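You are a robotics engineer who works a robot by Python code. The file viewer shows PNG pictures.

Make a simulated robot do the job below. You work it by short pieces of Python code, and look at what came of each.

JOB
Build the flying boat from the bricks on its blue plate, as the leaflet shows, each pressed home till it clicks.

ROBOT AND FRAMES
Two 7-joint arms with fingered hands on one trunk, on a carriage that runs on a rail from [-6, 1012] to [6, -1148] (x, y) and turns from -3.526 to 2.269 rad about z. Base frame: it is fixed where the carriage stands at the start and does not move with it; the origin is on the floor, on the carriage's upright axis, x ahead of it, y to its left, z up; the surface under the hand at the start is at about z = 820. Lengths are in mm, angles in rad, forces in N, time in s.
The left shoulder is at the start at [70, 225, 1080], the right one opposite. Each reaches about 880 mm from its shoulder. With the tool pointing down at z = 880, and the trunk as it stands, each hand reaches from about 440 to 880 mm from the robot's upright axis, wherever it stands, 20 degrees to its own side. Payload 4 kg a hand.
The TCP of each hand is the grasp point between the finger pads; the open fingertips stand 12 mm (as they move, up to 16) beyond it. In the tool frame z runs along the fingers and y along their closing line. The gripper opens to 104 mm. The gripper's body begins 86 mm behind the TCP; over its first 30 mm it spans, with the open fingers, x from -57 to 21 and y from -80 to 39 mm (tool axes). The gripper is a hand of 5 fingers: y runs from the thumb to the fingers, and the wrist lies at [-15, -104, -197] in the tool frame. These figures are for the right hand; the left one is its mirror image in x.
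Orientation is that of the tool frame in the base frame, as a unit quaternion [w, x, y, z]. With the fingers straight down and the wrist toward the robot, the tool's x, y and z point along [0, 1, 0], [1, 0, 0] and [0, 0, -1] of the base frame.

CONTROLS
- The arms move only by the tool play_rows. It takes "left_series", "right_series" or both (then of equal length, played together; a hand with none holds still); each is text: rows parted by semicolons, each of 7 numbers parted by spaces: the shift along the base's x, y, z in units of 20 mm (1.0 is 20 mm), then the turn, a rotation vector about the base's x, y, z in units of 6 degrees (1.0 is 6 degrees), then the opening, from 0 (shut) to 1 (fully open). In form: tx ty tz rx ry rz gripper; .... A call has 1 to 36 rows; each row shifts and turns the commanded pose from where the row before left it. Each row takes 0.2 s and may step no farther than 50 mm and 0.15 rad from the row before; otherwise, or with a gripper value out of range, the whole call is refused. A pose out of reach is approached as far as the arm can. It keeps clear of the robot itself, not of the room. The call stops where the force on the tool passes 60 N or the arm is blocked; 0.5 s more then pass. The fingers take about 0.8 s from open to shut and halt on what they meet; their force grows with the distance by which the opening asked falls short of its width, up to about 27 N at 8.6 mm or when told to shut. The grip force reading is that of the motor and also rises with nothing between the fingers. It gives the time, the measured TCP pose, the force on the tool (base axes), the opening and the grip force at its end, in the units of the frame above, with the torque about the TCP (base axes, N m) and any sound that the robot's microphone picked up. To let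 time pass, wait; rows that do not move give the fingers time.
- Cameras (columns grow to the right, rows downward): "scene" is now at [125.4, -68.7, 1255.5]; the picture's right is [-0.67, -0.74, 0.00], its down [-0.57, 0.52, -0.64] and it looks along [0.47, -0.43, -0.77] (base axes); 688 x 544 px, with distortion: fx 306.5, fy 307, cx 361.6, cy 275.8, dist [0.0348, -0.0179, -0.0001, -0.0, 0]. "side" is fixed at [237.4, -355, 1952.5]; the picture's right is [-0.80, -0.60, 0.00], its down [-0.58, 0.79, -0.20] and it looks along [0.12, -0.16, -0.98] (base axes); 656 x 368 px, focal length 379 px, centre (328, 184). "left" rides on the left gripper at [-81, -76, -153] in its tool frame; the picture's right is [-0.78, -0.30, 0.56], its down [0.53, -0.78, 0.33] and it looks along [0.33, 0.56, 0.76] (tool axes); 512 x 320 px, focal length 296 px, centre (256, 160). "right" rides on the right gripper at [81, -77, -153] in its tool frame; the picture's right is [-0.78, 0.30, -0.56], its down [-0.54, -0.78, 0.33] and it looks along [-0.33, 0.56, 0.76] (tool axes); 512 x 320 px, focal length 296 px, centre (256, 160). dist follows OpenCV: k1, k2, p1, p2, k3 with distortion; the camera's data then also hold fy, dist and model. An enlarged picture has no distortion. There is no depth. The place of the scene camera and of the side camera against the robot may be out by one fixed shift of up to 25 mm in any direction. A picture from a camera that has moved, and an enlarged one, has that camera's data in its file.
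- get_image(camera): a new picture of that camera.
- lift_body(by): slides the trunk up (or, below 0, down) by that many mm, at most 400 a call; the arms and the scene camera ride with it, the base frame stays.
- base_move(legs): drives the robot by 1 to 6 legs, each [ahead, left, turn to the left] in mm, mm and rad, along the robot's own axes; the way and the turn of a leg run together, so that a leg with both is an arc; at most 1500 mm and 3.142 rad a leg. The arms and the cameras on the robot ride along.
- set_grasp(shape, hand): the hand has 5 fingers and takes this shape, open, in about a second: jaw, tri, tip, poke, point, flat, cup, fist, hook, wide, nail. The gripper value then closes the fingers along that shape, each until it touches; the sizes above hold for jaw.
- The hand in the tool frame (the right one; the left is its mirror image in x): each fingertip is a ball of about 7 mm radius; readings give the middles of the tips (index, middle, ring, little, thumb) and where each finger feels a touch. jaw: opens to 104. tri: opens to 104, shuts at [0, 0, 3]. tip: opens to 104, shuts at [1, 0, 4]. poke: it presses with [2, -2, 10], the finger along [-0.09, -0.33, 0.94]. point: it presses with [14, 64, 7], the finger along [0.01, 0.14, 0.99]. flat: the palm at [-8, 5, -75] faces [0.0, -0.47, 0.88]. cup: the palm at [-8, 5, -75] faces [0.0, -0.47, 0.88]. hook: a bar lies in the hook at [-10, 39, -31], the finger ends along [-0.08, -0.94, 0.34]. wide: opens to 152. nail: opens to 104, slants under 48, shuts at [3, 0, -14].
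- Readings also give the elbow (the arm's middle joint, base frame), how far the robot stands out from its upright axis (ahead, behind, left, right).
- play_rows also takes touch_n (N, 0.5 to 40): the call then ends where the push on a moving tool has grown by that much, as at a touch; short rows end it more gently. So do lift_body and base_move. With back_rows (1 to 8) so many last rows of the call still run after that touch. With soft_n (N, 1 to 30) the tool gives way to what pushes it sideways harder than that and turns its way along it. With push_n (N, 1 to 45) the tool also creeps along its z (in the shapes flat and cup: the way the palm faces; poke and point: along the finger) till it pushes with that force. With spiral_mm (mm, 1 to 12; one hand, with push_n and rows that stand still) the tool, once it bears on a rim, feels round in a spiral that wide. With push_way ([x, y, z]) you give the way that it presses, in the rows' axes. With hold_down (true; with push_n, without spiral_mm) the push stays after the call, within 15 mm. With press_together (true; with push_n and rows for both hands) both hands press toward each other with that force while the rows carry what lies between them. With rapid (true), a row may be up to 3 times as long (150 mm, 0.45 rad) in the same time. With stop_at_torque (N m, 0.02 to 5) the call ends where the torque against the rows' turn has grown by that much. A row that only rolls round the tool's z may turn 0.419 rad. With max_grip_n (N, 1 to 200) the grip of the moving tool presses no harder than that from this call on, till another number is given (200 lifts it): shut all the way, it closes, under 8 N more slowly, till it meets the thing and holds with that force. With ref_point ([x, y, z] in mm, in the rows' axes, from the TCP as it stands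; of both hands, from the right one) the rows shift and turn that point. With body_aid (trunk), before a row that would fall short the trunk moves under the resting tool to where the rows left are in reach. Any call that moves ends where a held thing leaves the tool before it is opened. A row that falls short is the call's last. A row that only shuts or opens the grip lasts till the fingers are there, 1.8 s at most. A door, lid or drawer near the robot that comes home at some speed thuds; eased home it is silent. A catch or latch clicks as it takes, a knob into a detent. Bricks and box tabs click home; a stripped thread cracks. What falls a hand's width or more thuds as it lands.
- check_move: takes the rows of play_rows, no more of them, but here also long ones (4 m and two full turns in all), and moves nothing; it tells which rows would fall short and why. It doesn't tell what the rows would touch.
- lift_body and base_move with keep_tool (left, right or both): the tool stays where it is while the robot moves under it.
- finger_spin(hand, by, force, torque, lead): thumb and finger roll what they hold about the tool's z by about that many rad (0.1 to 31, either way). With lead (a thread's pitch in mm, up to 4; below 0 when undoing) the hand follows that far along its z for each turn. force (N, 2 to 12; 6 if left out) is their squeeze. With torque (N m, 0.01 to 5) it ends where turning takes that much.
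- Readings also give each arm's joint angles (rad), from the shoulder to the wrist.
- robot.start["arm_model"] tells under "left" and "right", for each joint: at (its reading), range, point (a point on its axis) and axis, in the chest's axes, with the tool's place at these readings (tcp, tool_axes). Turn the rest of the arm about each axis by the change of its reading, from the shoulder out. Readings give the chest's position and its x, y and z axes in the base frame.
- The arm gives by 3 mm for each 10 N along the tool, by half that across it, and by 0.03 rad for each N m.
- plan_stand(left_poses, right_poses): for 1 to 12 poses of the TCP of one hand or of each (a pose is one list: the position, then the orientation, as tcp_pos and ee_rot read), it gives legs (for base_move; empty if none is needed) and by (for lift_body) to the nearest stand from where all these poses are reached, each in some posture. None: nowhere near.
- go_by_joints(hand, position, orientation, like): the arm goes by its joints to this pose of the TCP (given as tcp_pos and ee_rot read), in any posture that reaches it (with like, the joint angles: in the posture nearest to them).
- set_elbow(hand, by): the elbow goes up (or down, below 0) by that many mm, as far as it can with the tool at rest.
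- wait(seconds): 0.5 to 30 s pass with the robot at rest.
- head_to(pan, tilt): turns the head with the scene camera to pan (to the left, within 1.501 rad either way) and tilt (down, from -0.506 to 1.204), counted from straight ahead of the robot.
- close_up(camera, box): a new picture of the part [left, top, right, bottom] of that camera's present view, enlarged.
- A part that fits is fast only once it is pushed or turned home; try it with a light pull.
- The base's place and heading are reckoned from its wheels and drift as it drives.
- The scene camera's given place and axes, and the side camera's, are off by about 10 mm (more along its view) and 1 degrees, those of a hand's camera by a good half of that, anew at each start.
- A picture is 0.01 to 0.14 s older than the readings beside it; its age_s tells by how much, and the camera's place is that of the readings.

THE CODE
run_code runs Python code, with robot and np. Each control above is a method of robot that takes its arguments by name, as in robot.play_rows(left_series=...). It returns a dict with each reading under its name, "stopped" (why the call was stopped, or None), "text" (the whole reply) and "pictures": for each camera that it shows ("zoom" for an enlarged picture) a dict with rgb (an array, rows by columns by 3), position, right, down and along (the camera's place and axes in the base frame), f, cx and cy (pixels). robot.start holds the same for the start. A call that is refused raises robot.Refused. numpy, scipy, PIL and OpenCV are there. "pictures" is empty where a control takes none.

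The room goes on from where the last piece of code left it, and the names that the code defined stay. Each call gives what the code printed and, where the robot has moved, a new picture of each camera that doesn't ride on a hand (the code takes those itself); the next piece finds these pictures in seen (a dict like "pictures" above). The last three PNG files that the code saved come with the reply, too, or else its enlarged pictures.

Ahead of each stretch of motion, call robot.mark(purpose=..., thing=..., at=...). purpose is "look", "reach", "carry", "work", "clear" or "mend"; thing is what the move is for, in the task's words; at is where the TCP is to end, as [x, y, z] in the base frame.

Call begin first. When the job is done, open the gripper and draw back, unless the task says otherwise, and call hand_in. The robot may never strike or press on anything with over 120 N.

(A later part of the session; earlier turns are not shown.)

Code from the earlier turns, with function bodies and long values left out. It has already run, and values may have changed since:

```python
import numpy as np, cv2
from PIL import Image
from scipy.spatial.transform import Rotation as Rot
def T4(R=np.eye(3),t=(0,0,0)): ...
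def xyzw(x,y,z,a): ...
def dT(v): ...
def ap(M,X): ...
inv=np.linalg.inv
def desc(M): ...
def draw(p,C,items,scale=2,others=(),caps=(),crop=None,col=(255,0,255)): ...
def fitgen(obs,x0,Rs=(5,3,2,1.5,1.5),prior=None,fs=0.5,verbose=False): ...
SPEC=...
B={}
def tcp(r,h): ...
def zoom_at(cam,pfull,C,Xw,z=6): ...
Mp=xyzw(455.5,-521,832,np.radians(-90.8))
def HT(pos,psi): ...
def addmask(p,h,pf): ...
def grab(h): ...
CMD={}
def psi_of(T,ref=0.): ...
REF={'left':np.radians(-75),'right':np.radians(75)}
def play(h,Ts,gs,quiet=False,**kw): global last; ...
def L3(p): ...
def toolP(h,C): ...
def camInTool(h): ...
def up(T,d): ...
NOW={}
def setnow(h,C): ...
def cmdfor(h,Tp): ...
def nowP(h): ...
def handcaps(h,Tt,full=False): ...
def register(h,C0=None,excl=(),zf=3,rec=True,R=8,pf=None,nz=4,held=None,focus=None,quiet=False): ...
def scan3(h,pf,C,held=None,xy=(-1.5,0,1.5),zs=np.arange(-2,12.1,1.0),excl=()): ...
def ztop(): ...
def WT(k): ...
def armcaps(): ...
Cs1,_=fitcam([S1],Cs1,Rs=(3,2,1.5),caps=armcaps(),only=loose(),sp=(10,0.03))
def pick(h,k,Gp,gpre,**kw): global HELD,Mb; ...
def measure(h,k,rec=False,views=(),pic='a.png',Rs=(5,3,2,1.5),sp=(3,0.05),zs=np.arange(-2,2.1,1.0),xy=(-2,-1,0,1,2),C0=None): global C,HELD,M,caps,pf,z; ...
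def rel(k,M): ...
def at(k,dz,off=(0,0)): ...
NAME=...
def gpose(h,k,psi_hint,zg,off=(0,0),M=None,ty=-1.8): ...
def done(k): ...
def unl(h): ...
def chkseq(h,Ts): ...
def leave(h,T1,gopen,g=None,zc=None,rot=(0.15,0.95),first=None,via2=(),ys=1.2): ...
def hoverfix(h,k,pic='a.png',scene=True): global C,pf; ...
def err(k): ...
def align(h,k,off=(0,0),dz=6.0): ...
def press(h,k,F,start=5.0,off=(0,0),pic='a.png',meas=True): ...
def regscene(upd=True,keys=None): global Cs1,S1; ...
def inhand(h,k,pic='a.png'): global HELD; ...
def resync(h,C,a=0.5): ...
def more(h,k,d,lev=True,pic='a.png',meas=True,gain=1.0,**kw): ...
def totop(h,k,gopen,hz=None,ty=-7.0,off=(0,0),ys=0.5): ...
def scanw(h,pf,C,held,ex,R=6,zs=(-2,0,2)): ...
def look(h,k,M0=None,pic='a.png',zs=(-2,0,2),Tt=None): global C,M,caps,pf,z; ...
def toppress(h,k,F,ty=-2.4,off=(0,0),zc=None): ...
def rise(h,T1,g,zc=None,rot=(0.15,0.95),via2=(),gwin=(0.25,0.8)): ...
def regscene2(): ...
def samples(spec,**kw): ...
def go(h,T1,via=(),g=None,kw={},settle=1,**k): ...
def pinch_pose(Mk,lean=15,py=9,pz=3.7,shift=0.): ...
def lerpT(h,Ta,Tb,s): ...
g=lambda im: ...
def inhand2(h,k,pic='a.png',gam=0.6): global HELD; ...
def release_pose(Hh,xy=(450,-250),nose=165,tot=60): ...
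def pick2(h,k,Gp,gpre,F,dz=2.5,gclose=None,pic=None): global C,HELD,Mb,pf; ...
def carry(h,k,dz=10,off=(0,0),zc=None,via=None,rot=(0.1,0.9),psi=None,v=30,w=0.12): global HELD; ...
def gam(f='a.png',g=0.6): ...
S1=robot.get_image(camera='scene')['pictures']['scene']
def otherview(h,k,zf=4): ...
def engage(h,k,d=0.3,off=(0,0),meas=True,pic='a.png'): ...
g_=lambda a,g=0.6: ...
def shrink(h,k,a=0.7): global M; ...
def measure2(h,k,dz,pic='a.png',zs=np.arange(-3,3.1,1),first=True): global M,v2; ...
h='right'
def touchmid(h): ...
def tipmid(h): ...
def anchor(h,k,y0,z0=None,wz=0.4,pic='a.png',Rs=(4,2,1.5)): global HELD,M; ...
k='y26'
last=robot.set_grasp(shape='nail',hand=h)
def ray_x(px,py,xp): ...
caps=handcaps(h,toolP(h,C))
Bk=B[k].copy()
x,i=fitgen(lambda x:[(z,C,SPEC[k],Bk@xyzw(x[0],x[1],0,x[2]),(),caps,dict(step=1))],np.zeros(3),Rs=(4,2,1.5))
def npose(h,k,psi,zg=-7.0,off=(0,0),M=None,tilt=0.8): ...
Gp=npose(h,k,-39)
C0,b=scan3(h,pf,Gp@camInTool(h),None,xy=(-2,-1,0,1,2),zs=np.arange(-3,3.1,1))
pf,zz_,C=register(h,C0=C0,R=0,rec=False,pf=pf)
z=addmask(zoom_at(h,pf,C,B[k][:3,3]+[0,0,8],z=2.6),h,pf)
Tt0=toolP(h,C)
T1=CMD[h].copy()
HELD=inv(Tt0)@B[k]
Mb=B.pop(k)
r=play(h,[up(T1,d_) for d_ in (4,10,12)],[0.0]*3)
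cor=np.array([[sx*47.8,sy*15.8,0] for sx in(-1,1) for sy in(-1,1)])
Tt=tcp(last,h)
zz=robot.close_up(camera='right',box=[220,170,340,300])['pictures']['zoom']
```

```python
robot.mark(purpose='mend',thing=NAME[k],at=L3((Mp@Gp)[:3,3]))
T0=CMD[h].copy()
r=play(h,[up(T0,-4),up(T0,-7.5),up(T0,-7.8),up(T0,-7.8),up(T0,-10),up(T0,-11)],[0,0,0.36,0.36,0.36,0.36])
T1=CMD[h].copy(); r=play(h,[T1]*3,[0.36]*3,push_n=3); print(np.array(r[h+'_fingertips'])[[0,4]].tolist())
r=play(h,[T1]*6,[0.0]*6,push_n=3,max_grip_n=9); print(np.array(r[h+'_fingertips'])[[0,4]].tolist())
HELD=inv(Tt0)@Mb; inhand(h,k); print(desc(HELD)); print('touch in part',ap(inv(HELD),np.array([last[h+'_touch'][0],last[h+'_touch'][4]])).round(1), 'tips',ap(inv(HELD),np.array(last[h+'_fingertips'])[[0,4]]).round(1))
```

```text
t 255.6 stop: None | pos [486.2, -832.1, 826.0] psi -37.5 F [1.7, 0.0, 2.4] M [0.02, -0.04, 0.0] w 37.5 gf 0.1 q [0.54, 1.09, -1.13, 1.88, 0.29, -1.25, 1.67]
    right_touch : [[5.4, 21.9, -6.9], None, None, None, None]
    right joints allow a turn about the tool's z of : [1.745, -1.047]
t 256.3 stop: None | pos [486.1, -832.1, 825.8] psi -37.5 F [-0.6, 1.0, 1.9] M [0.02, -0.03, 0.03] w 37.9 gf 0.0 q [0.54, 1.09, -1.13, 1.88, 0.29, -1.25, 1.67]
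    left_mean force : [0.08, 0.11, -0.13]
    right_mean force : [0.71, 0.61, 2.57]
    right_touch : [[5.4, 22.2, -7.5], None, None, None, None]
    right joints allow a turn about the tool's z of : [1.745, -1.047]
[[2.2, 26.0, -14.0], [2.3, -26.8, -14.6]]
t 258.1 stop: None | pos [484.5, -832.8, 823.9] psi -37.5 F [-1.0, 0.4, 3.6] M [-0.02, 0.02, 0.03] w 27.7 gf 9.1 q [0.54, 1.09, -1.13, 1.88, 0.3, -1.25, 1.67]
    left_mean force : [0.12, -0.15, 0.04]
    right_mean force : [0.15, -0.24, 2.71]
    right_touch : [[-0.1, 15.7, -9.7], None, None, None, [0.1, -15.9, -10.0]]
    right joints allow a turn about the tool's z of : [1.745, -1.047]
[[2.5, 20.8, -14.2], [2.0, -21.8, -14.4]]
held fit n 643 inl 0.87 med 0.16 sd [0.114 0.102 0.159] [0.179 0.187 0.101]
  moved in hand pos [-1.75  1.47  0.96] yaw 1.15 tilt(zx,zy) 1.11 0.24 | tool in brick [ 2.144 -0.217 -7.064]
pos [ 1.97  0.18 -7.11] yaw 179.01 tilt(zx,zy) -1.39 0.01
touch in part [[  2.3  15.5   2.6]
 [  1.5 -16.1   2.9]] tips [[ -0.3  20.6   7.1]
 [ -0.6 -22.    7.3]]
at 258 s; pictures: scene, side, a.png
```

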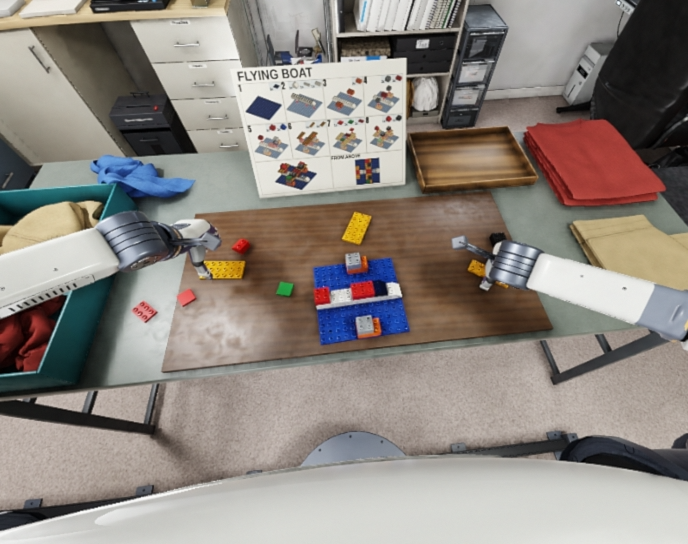

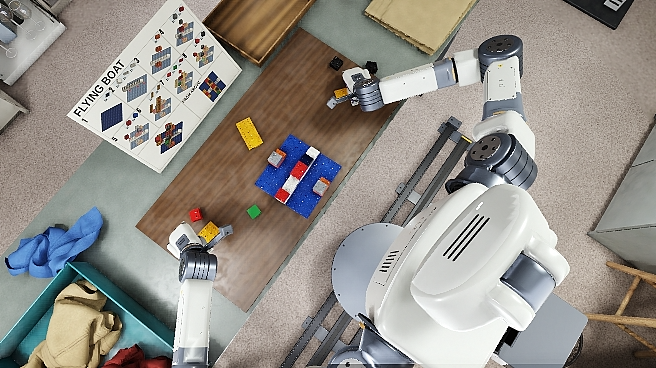

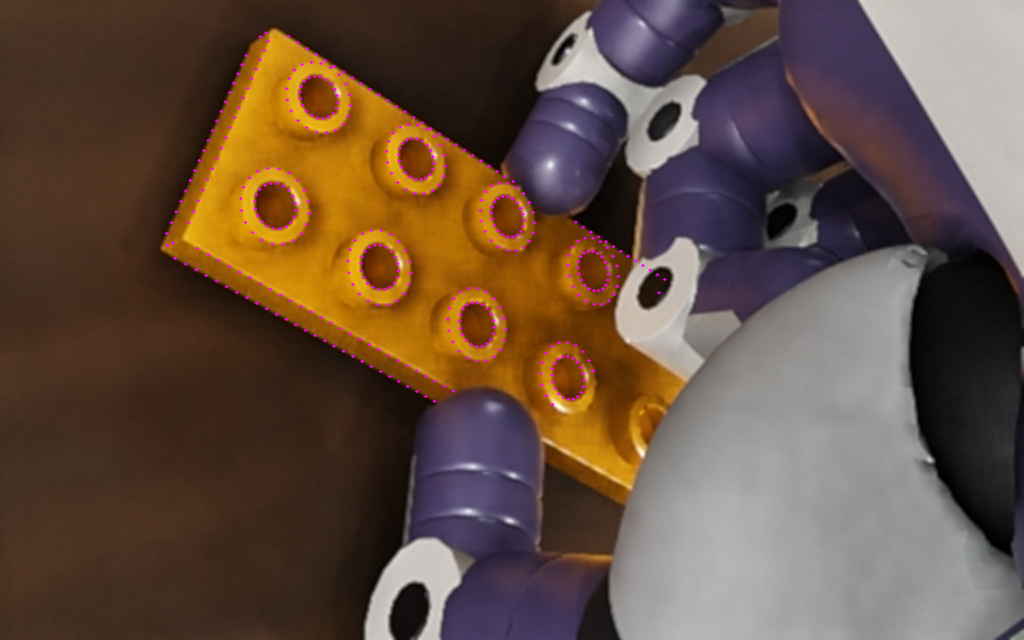

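```python
robot.mark(purpose='carry',thing=NAME[k],at=L3((Mp@at(k,0))[:3,3]))
T1=CMD[h].copy(); r=play(h,[up(T1,d_) for d_ in (4,11,18,24)],[0.0]*4); print(np.array(r[h+'_fingertips'])[[0,4]].tolist())
def held_report():
    print(desc(HELD)); print('touch in part',ap(inv(HELD),np.array([last[h+'_touch'][0],last[h+'_touch'][4]])).round(1).tolist(), 'tips',ap(inv(HELD),np.array(last[h+'_fingertips'])[[0,4]]).round(1).tolist())
inhand(h,k); held_report()
```

```text
t 259.3 stop: None | pos [485.3, -833.5, 846.2] psi -37.6 F [-0.1, 0.0, 0.3] M [0.02, -0.02, 0.0] w 26.8 gf 8.7 q [0.55, 1.12, -1.1, 1.93, 0.33, -1.29, 1.65]
    right_touch : [[0.3, 16.3, -9.9], None, None, None, [-0.2, -16.5, -8.4]]
    right joints allow a turn about the tool's z of : [1.745, -1.047]
[[1.8, 19.9, -14.2], [2.7, -22.2, -14.9]]
held fit n 645 inl 0.87 med 0.17 sd [0.094 0.107 0.161] [0.213 0.197 0.105]
  moved in hand pos [-0.24 -0.17 -0.81] yaw -1.55 tilt(zx,zy) -3.70 -0.69 | tool in brick [ 1.976 -0.073 -6.393]
pos [ 2.23  0.01 -6.31] yaw -179.44 tilt(zx,zy) 2.30 -0.75
touch in part [[1.9, 16.4, 3.3], [2.7, -16.5, 2.2]] tips [[0.6, 20.0, 7.6], [0.1, -22.1, 8.9]]
at 259 s; pictures: scene, side, a.png
```

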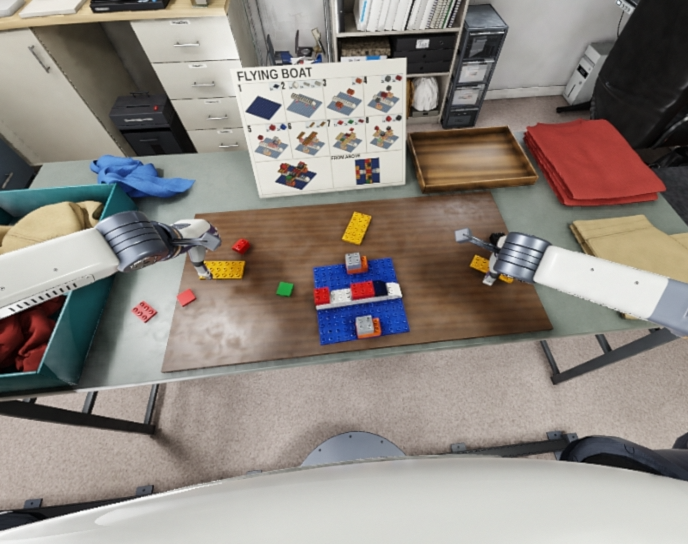

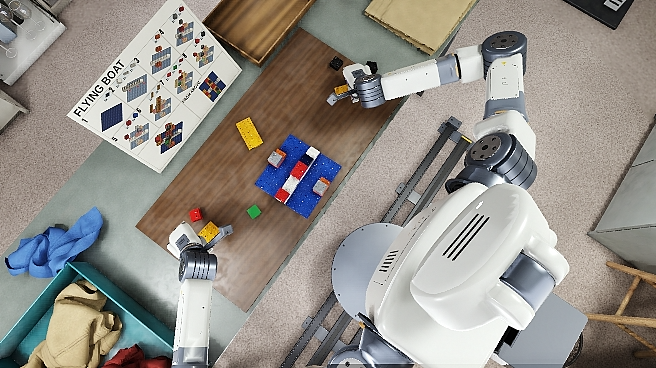

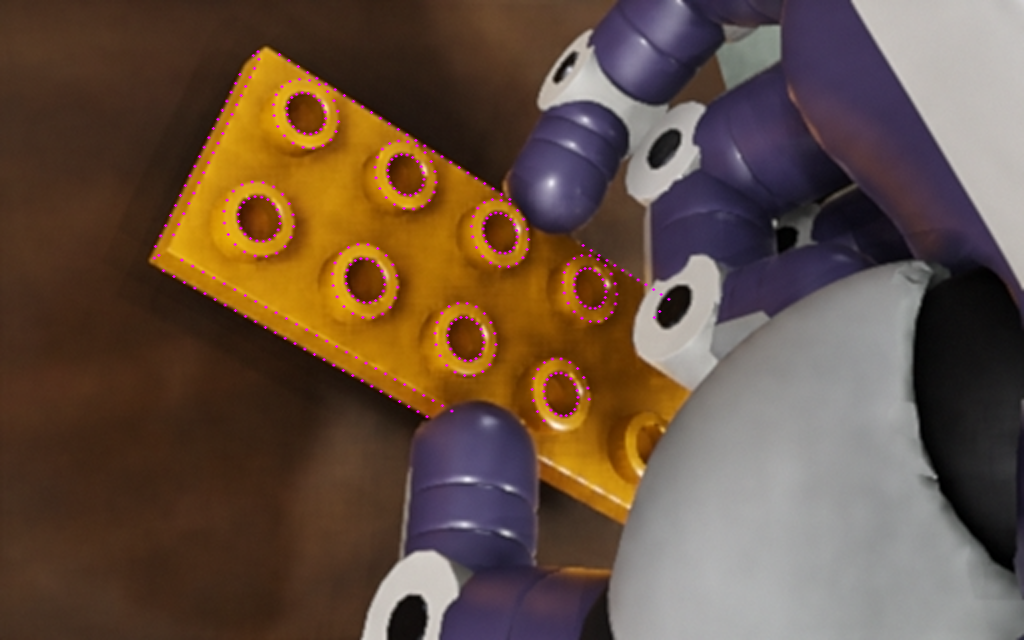

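```python
Tp=WT(k)@inv(HELD); 
c=[(abs(psi_of(Mp@WT(k)@inv(HELD@xyzw(0,0,0,j*np.pi/2)),np.radians(90))-np.radians(90)),j) for j in (0,2)]; HELD=HELD@xyzw(0,0,0,min(c)[1]*np.pi/2); Tf=Mp@at(k,9); print(Tf[:3,3],np.degrees(psi_of(Tf,REF[h])))
T1=HT([468,-705,868],np.radians(35))
r=go(h,T1,v=22,w=0.11,settle=0,rot=(0,1))
inhand(h,k); held_report()
```

```text
[ 451.094 -433.994  878.994] 93.58485081761525
t 262.4 stop: None | pos [469.4, -706.7, 867.1] psi 35.0 F [-0.1, 0.3, -0.2] M [-0.02, -0.02, 0.0] w 27.0 gf 8.6 q [0.8, 1.18, -1.36, 1.98, 0.84, -0.62, 0.41]
    right_touch : [[0.3, 15.4, -10.0], None, None, None, [-0.1, -16.8, -8.2]]
    right joints allow a turn about the tool's z of : [2.443, -3.316]
held fit n 646 inl 0.89 med 0.18 sd [0.086 0.1   0.154] [0.209 0.214 0.106]
  moved in hand pos [-0.02 -0.06 -0.02] yaw -0.07 tilt(zx,zy) -1.67 0.09 | tool in brick [ 1.812  0.003 -6.429]
pos [ 2.25 -0.05 -6.29] yaw -179.34 tilt(zx,zy) 3.96 -0.64
touch in part [[2.0, 15.5, 3.4], [2.7, -16.7, 1.9]] tips [[0.8, 20.1, 7.6], [0.4, -22.0, 8.9]]
at 262 s; pictures: scene, side, a.png
```

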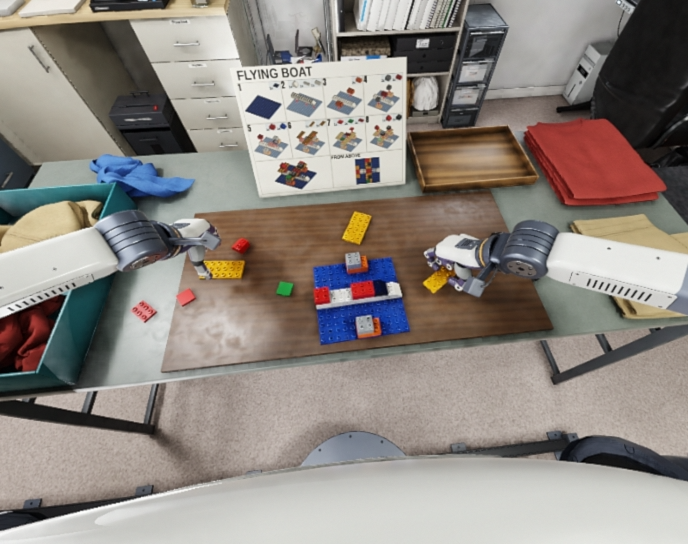

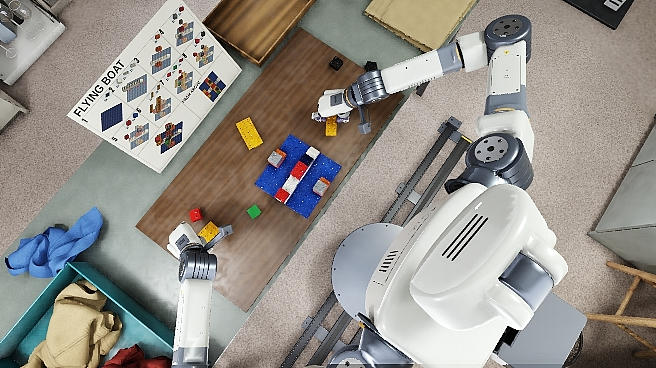

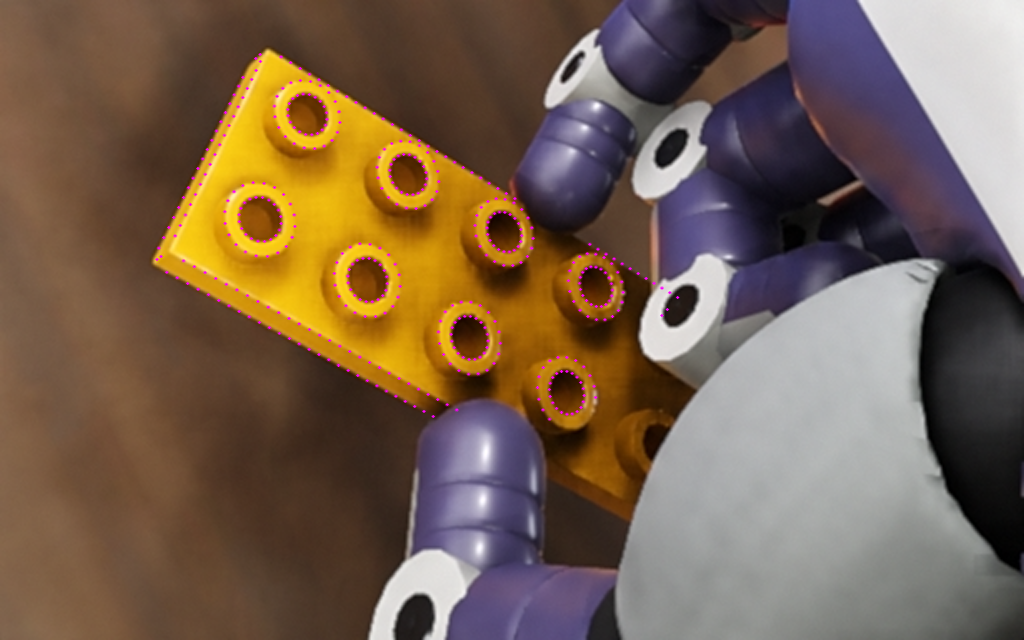

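```python
Tf=Mp@at(k,11); robot.mark(purpose='carry',thing=NAME[k],at=L3((Mp@at(k,0))[:3,3]))
r=go(h,Tf,via=[[465,-680,902],[Tf[0,3],Tf[1,3],902]],rot=(0,0.85),rad=22,v=28,w=0.11)
inhand(h,k,pic=None); held_report()
M=measure(h,k,xy=(-3,-2,-1,0,1,2,3),pic=None); M=measure(h,k,C0=C,zs=np.arange(-.5,.6,.5),xy=(-1,-.5,0,.5,1))
```

```text
t 265.8 stop: None | pos [451.5, -434.8, 881.1] psi 93.6 F [0.0, 0.6, -0.8] M [0.01, 0.02, 0.02] w 26.5 gf 8.5 q [1.05, 0.47, -1.49, 1.62, 1.51, -0.92, -0.6]
    right_touch : [[-0.6, 15.7, -8.9], None, None, None, [-0.8, -15.7, -9.1]]
    right joints allow a turn about the tool's z of : [3.142, -2.618]
held fit n 649 inl 0.87 med 0.23 sd [0.078 0.111 0.165] [0.226 0.206 0.112]
  moved in hand pos [ 0.93  0.45 -0.94] yaw 1.40 tilt(zx,zy) -3.43 2.25 | tool in brick [ 0.548 -0.245 -5.544]
pos [ 1.26  0.4  -5.42] yaw 179.29 tilt(zx,zy) 7.35 1.65
touch in part [[2.5, 15.2, 3.7], [2.3, -16.2, 2.9]] tips [[0.9, 20.5, 8.7], [0.2, -21.8, 8.6]]
scan [ 1.49  1.    3.   -1.  ] right reg None n 2752 inl 0.66 sd [0.152 0.122 0.062]
held fit n 650 inl 0.86 med 0.26 sd [0.082 0.12  0.174] [0.242 0.23  0.126]
  vs target pos [0.68 3.41 9.14] yaw 1.10 tilt(zx,zy) -2.13 -3.46 | moved in hand pos [-0.01  0.04 -0.04] yaw 0.01 tilt(zx,zy) -0.02 -0.05
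scan [1.56 0.5  0.   0.5 ] right reg None n 2751 inl 0.66 sd [0.154 0.12  0.062]
held fit n 649 inl 0.87 med 0.26 sd [0.079 0.116 0.169] [0.245 0.219 0.119]
  vs target pos [0.71 3.43 9.16] yaw 1.06 tilt(zx,zy) -2.22 -3.45 | moved in hand pos [ 0.01 -0.04  0.03] yaw -0.03 tilt(zx,zy) 0.01 0.08
at 266 s; pictures: scene, side, a.png
```

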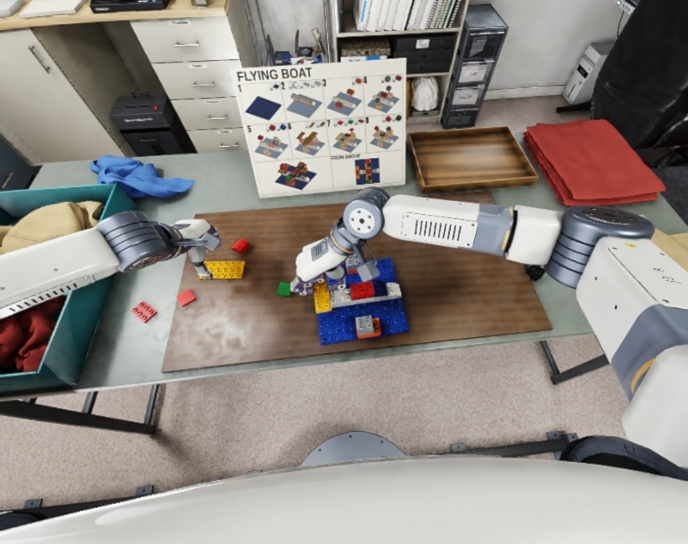

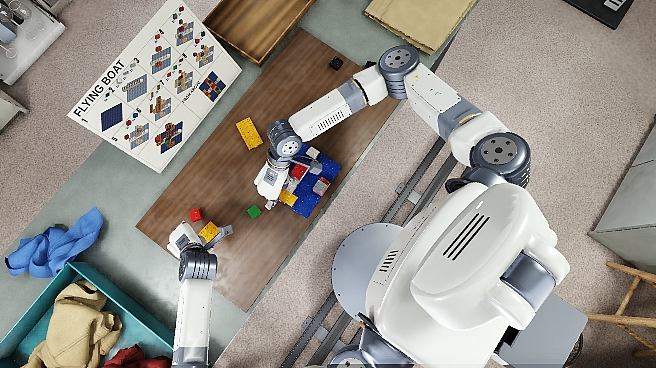

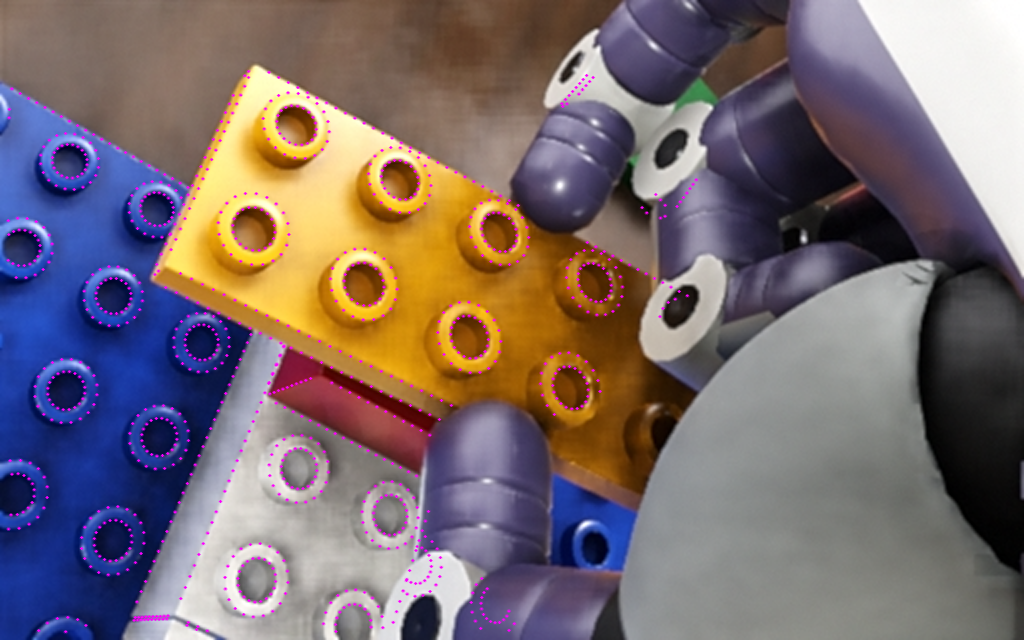

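```python
shrink(h,k,0.88)
T0=CMD[h].copy(); T1=cmdfor(h,at(k,5.6))
r=play(h,[lerpT(T0,T1,s) for s in (0.4,0.8,1,1)],[0]*4)
inhand(h,k,pic=None); held_report()
M=measure(h,k,pic=None); M=measure(h,k,C0=C,zs=np.arange(-.5,.6,.5),xy=(-1,-.5,0,.5,1))
```

```text
Traceback (most recent call last):
  File "code120", line 3, in <module>
    r=play(h,[lerpT(T0,T1,s) for s in (0.4,0.8,1,1)],[0]*4)
              ~~~~~^^^^^^^^^
TypeError: lerpT() missing 1 required positional argument: 's'
at 266 s; pictures: none, as the robot has not moved
```

```python
def mix(T0,T1,s): return T4(Rot.from_rotvec(s*Rot.from_matrix(T1[:3,:3]@T0[:3,:3].T).as_rotvec()).as_matrix()@T0[:3,:3],T0[:3,3]+s*(T1[:3,3]-T0[:3,3]))
r=play(h,[mix(T0,T1,s) for s in (0.4,0.8,1,1)],[0]*4)
inhand(h,k,pic=None); held_report()
M=measure(h,k,pic=None); M=measure(h,k,C0=C,zs=np.arange(-.5,.6,.5),xy=(-1,-.5,0,.5,1))
```

```text
t 266.8 stop: None | pos [449.6, -434.0, 876.1] psi 92.8 F [1.4, -0.1, 0.2] M [-0.01, -0.03, 0.05] w 26.5 gf 9.2 q [1.03, 0.46, -1.47, 1.59, 1.57, -0.92, -0.64]
    right_touch : [[-1.6, 15.4, -9.6], None, None, None, [-1.0, -15.3, -8.2]]
    right joints allow a turn about the tool's z of : [3.316, -2.443]
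held fit n 650 inl 0.85 med 0.24 sd [0.082 0.116 0.17 ] [0.235 0.226 0.119]
  moved in hand pos [-0.04  0.02 -0.  ] yaw 0.05 tilt(zx,zy) -0.14 -0.08 | tool in brick [ 0.563 -0.276 -5.537]
pos [ 1.29  0.42 -5.41] yaw 179.25 tilt(zx,zy) 7.50 1.59
touch in part [[3.6, 14.8, 4.2], [2.4, -15.8, 2.0]] tips [[1.0, 20.4, 8.6], [0.2, -21.8, 8.6]]
scan [ 1.51 -1.    0.    0.  ] right reg None n 2709 inl 0.65 sd [0.164 0.125 0.065]
held fit n 650 inl 0.86 med 0.24 sd [0.079 0.117 0.172] [0.237 0.222 0.118]
  vs target pos [-1.57 -0.33  6.18] yaw 0.21 tilt(zx,zy) -0.40 -0.75 | moved in hand pos [ 0.03  0.03 -0.02] yaw -0.02 tilt(zx,zy) -0.10 -0.05
scan [1.56 0.5  0.   0.5 ] right reg None n 2709 inl 0.65 sd [0.165 0.126 0.065]
held fit n 650 inl 0.86 med 0.24 sd [0.079 0.117 0.171] [0.236 0.224 0.119]
  vs target pos [-1.56 -0.32  6.2 ] yaw 0.20 tilt(zx,zy) -0.41 -0.77 | moved in hand pos [ 0.   -0.01  0.01] yaw -0.01 tilt(zx,zy) -0.02 0.01
at 267 s; pictures: scene, side, a.png
```

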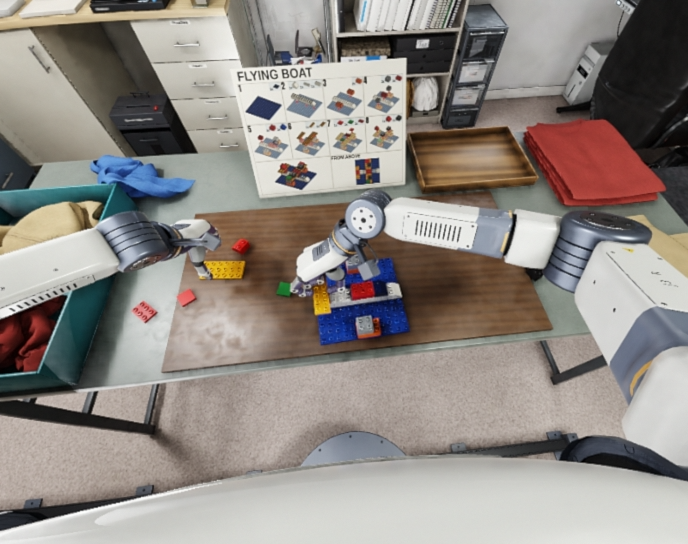

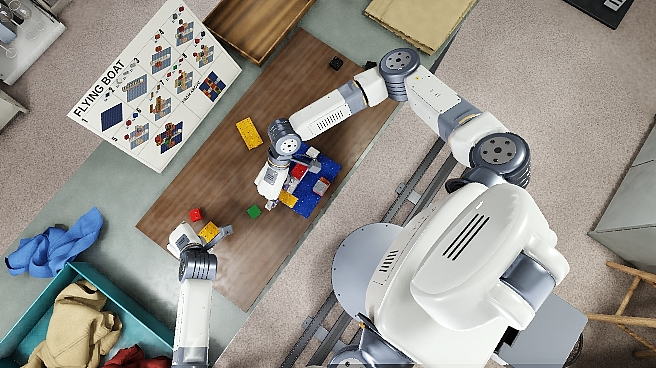

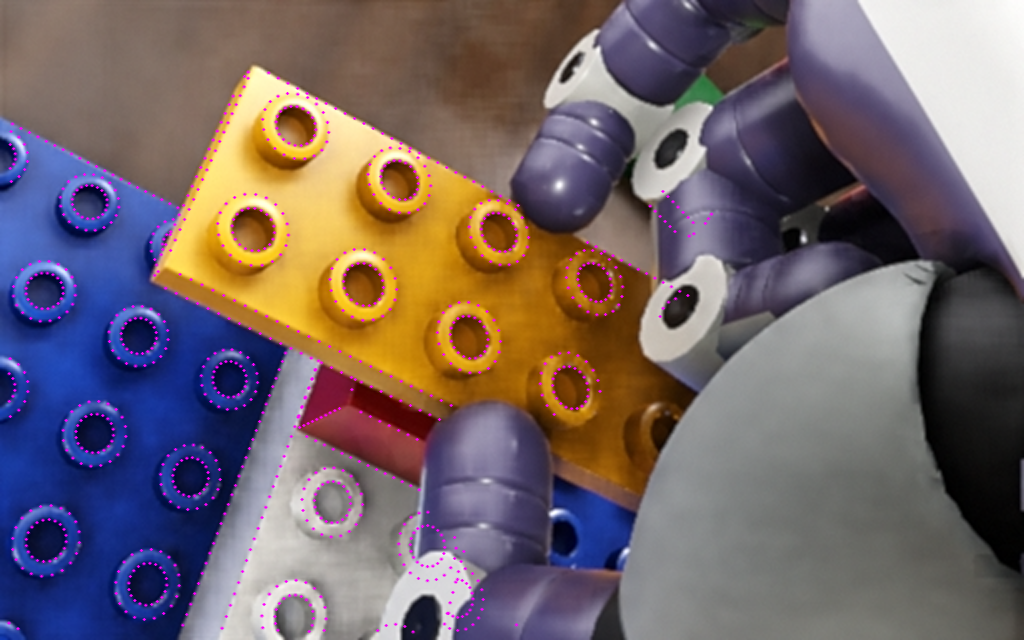

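```python
shrink(h,k,0.8)
robot.mark(purpose='work',thing=NAME[k],at=L3((Mp@at(k,0))[:3,3]))
r=play(h,[cmdfor(h,at(k,x,(-0.1,0.2))) for x in (5.8,5.2,4.0,2.6,1.2,0.6,0.6)],[0]*7)
inhand(h,k,pic=None); held_report()
M=measure(h,k,C0=at(k,3)@camInTool(h),pic=None); M=measure(h,k,C0=C,zs=np.arange(-.5,.6,.5),xy=(-1,-.5,0,.5,1))
```

```text
t 268.3 stop: None | pos [449.4, -434.6, 874.5] psi 92.2 F [-0.8, -1.0, 5.8] M [0.02, -0.01, -0.03] w 27.0 gf 8.8 q [1.02, 0.47, -1.46, 1.58, 1.58, -0.92, -0.64]
    right_touch : [[-0.4, 15.6, -9.2], None, None, None, [-1.1, -15.9, -8.9]]
    right joints allow a turn about the tool's z of : [3.316, -2.443]
held fit n 650 inl 0.86 med 0.24 sd [0.081 0.114 0.166] [0.229 0.213 0.116]
  moved in hand pos [-0.01  0.1   0.16] yaw 0.26 tilt(zx,zy) 1.28 0.21 | tool in brick [ 0.653 -0.376 -5.681]
pos [ 1.28  0.54 -5.56] yaw 179.06 tilt(zx,zy) 6.35 1.77
touch in part [[2.3, 14.9, 3.9], [2.5, -16.6, 2.5]] tips [[0.1, 20.4, 9.4], [0.4, -21.7, 10.1]]
scan [1.45 0.   0.   0.  ] right reg None n 2644 inl 0.65 sd [0.16  0.125 0.062]
held fit n 649 inl 0.87 med 0.24 sd [0.083 0.115 0.167] [0.23  0.217 0.114]
  vs target pos [-0.16  0.04  3.13] yaw 0.00 tilt(zx,zy) -0.27 1.11 | moved in hand pos [-0.   -0.03  0.02] yaw 0.04 tilt(zx,zy) 0.05 0.07
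scan [1.6 0.5 0.  0.5] right reg None n 2641 inl 0.65 sd [0.156 0.125 0.061]
held fit n 649 inl 0.86 med 0.24 sd [0.083 0.114 0.165] [0.228 0.219 0.117]
  vs target pos [-0.18  0.03  3.15] yaw 0.01 tilt(zx,zy) -0.21 1.11 | moved in hand pos [-0.    0.02 -0.  ] yaw -0.00 tilt(zx,zy) 0.00 -0.06
at 268 s; pictures: scene, side, a.png
```

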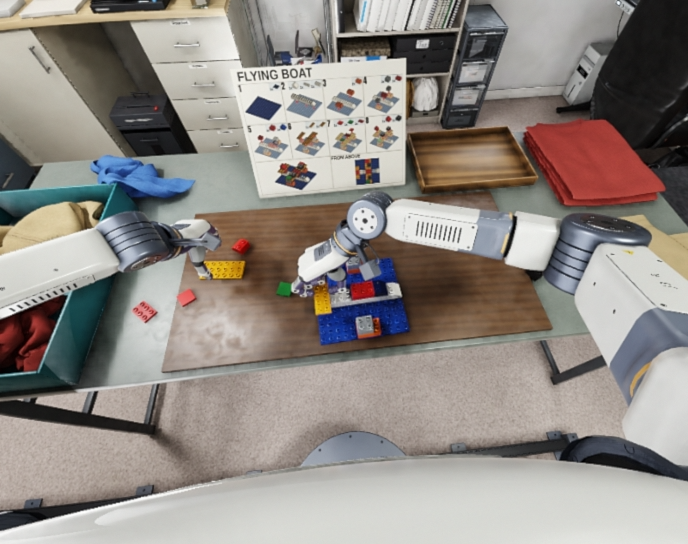

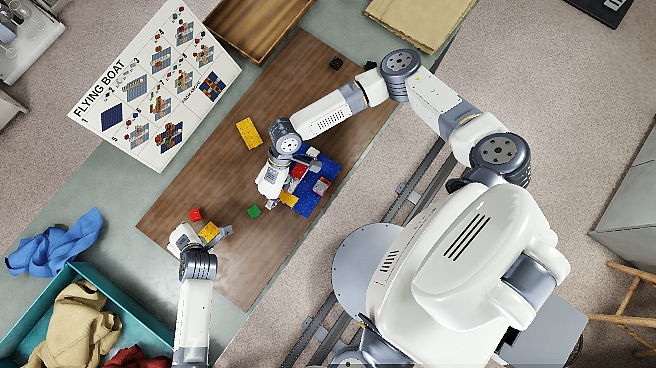

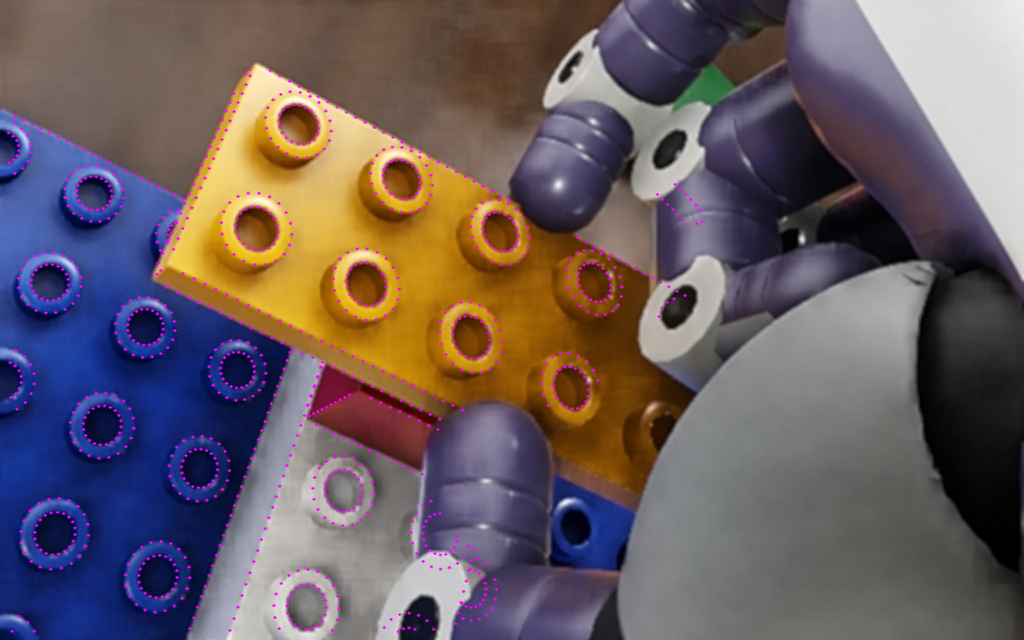

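```python
r=more(h,k,6.5,lev=False,meas=False,max_grip_n=13)
inhand(h,k,pic=None); held_report()
M=measure(h,k,C0=at(k,1)@camInTool(h),zs=np.arange(-3,3.1,1),pic=None); M=measure(h,k,C0=C,zs=np.arange(-.5,.6,.5),xy=(-1,-.5,0,.5,1))
```

```text
t 269.8 stop: None | pos [449.8, -433.9, 871.8] psi 92.3 F [1.9, -1.1, 11.9] M [-0.03, 0.0, 0.03] w 27.9 gf 12.8 q [1.01, 0.46, -1.46, 1.57, 1.57, -0.92, -0.65]
    left_mean force : [-0.29, -0.18, -0.05]
    right_mean force : [1.11, -1.33, 11.64]
    right_touch : [[-1.7, 16.3, -10.4], None, None, None, [0.1, -16.0, -9.0]]
    right joints allow a turn about the tool's z of : [3.316, -2.443]
[[3.1, 21.5, -13.5], [-9.0, -1.6, -57.6], [2.6, -22.1, -16.7]]
held fit n 651 inl 0.84 med 0.24 sd [0.097 0.108 0.158] [0.24  0.2   0.106]
  moved in hand pos [-0.74 -0.45  1.83] yaw -0.08 tilt(zx,zy) 3.62 -2.03 | tool in brick [ 1.875 -0.173 -7.427]
pos [ 2.22  0.12 -7.33] yaw 179.22 tilt(zx,zy) 2.66 -0.19
touch in part [[4.3, 16.1, 2.8], [2.0, -16.1, 1.6]] tips [[-0.3, 21.4, 6.1], [-0.2, -22.2, 9.4]]
scan [ 1.01 -1.   -2.    0.  ] right reg None n 2484 inl 0.33 sd [0.359 0.199 0.099]
held fit n 651 inl 0.86 med 0.23 sd [0.101 0.111 0.164] [0.242 0.209 0.108]
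  vs target pos [-0.61 -2.13  1.89] yaw -0.11 tilt(zx,zy) 1.87 0.60 | moved in hand pos [-0.03 -0.01  0.02] yaw 0.02 tilt(zx,zy) 0.05 0.04
scan [ 1.26  0.   -0.5   0.5 ] right reg None n 2564 inl 0.63 sd [0.146 0.118 0.061]
held fit n 649 inl 0.86 med 0.24 sd [0.101 0.111 0.164] [0.239 0.208 0.109]
  vs target pos [-0.19 -0.12  1.91] yaw -0.26 tilt(zx,zy) 1.84 4.59 | moved in hand pos [ 0.01 -0.01  0.03] yaw -0.04 tilt(zx,zy) -0.01 0.05
at 270 s; pictures: scene, side, a.png
```

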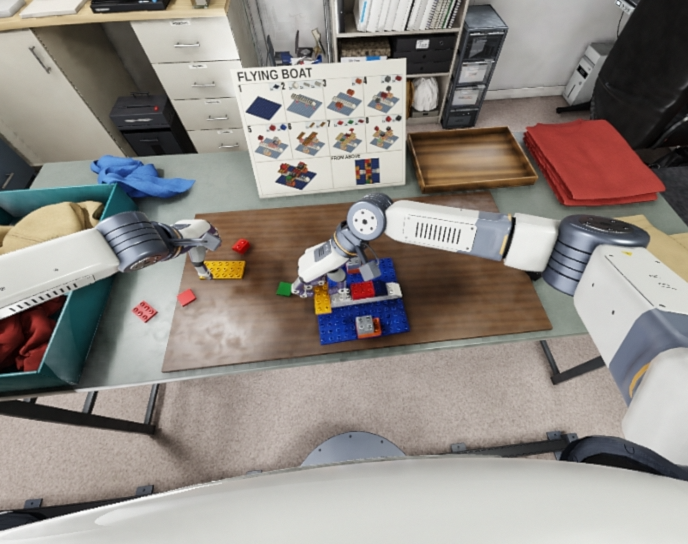

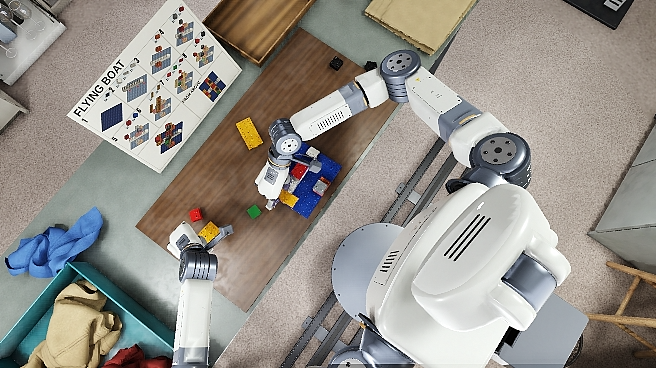

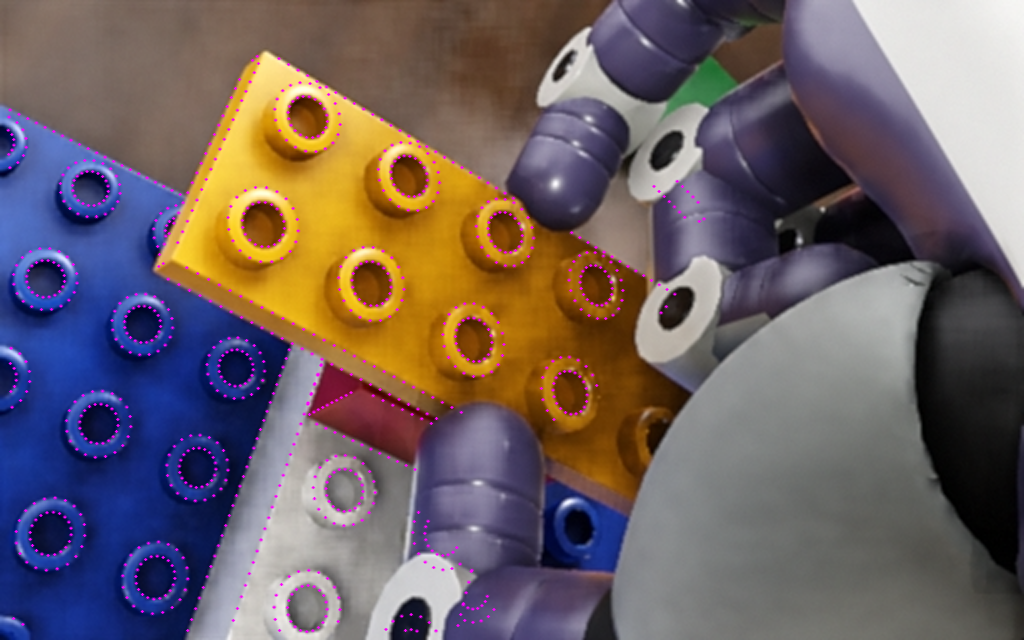

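```python
r=more(h,k,4.5,lev=True,gain=1.0,meas=False,max_grip_n=17)
inhand(h,k,pic=None); held_report()
M=measure(h,k,C0=at(k,0.5)@camInTool(h),zs=np.arange(-3,3.1,1),pic=None); M=measure(h,k,C0=C,zs=np.arange(-.5,.6,.5),xy=(-1,-.5,0,.5,1))
```

```text
t 270.9 stop: None | pos [450.8, -434.2, 866.0] psi 92.4 F [0.8, -1.0, 11.1] M [-0.08, 0.11, -0.05] w 27.6 gf 17.2 q [1.02, 0.47, -1.49, 1.62, 1.46, -0.88, -0.58]
    left_mean force : [-0.12, -0.1, 0.11]
    right_mean force : [1.44, -1.24, 11.91]
    right_touch : [[3.5, 14.9, -11.8], None, None, None, [0.2, -16.3, -9.7]]
    right joints allow a turn about the tool's z of : [2.269, -2.618]
    heard : click
[[2.9, 20.4, -15.5], [-9.0, -1.6, -57.6], [2.6, -22.1, -16.7]]
held fit n 641 inl 0.84 med 0.24 sd [0.096 0.112 0.162] [0.227 0.203 0.115]
  moved in hand pos [-0.2   0.16  2.01] yaw 0.15 tilt(zx,zy) -0.35 -0.17 | tool in brick [ 2.045 -0.338 -9.496]
pos [ 2.54  0.26 -9.38] yaw 179.09 tilt(zx,zy) 2.97 -0.27
touch in part [[-0.6, 14.7, 2.4], [2.1, -16.6, 0.3]] tips [[0.3, 20.2, 6.0], [-0.0, -22.3, 7.4]]
scan [1.6 0.  0.  0. ] right reg None n 2365 inl 0.65 sd [0.166 0.118 0.06 ]
held fit n 641 inl 0.86 med 0.24 sd [0.096 0.111 0.164] [0.223 0.215 0.114]
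  vs target pos [-0.15  0.09  0.01] yaw -0.02 tilt(zx,zy) 0.10 -0.11 | moved in hand pos [ 0.01 -0.03 -0.  ] yaw -0.06 tilt(zx,zy) -0.04 0.09
scan [1.63 0.5  0.   0.5 ] right reg None n 2364 inl 0.65 sd [0.163 0.118 0.059]
held fit n 626 inl 0.84 med 0.24 sd [0.1   0.116 0.167] [0.223 0.216 0.116]
  vs target pos [-0.11  0.1  -0.02] yaw 0.00 tilt(zx,zy) 0.04 -0.01 | moved in hand pos [-0.01 -0.03 -0.03] yaw 0.03 tilt(zx,zy) 0.11 0.06
at 271 s; pictures: scene, side, a.png
```

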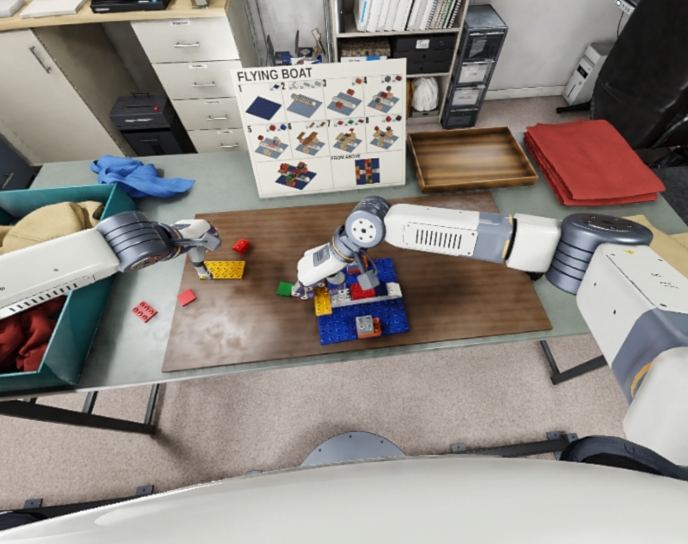

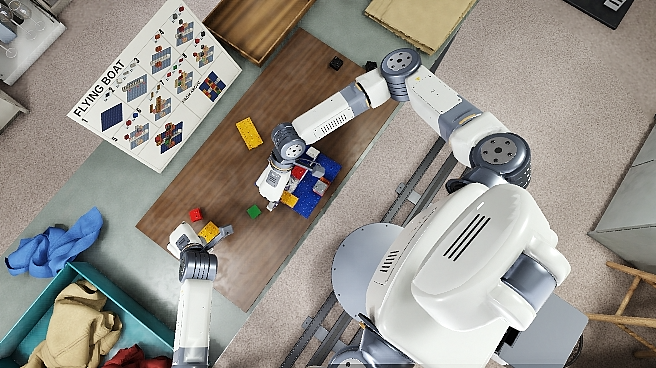

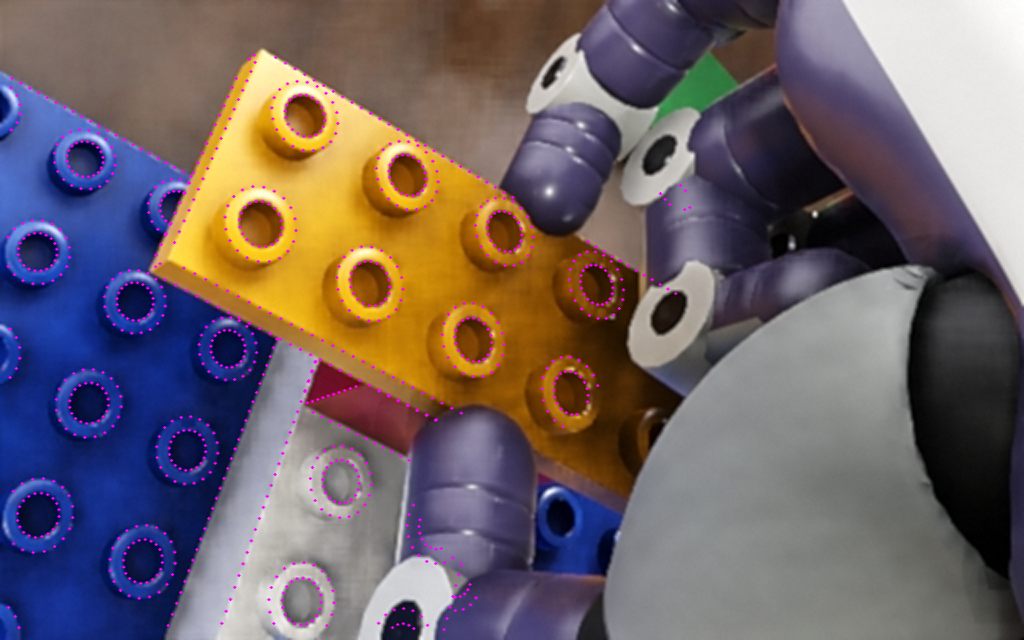

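```python
done('y26'); k='yB'
Gp=npose(h,k,65); T1=up(Mp@Gp,30); print(T1[:3,3],np.degrees(psi_of(T1,REF[h])),ztop())
robot.mark(purpose='clear',thing=NAME['y26'],at=L3(T1[:3,3]))
r=leave(h,T1,0.42,g=0.49,zc=905,ys=0.0)
hoverfix(h,k); print(np.array(last[h+'_fingertips']))
```

```text
[ 659.586 -530.793  854.571] 65.03005581748465 886.7875318049499
t 274.8 stop: None | pos [660.7, -529.6, 853.6] psi 64.9 F [0.4, -0.2, -0.7] M [-0.01, -0.03, -0.01] w 51.2 gf 0.2 q [1.08, 0.36, -1.33, 0.95, 1.59, -0.84, -0.75]
    right joints allow a turn about the tool's z of : [2.443, -0.524]
scene cam [ -25.658 -321.035  629.234] plate pos [ 1.29 -4.2   0.  ] yaw 4.02 tilt(zx,zy)  n 5383 inl 0.81
right reg (-7, -1, 1.69, 0.9) n 1508 inl 0.44 sd [0.151 0.098 0.052]
vision-cmd [ 2.858 -0.084  0.92 ] [ 0.249 -0.506 -0.329] reading-cmd [ 1.114  1.193 -0.971]
brick refit [0.12  0.064] -0.08 inl 0.54
tool in brick pos [-3.93 -2.27 23.93] yaw -0.25 tilt(zx,zy) -0.36 0.35
[[  0.7  31.8 -11.3]
 [ -9.3  -3.5 -46.8]
 [-25.   -6.7 -55.3]
 [-35.4  -7.7 -61.5]
 [ -0.1 -33.5 -12. ]]
at 275 s; pictures: scene, side, a.png
```

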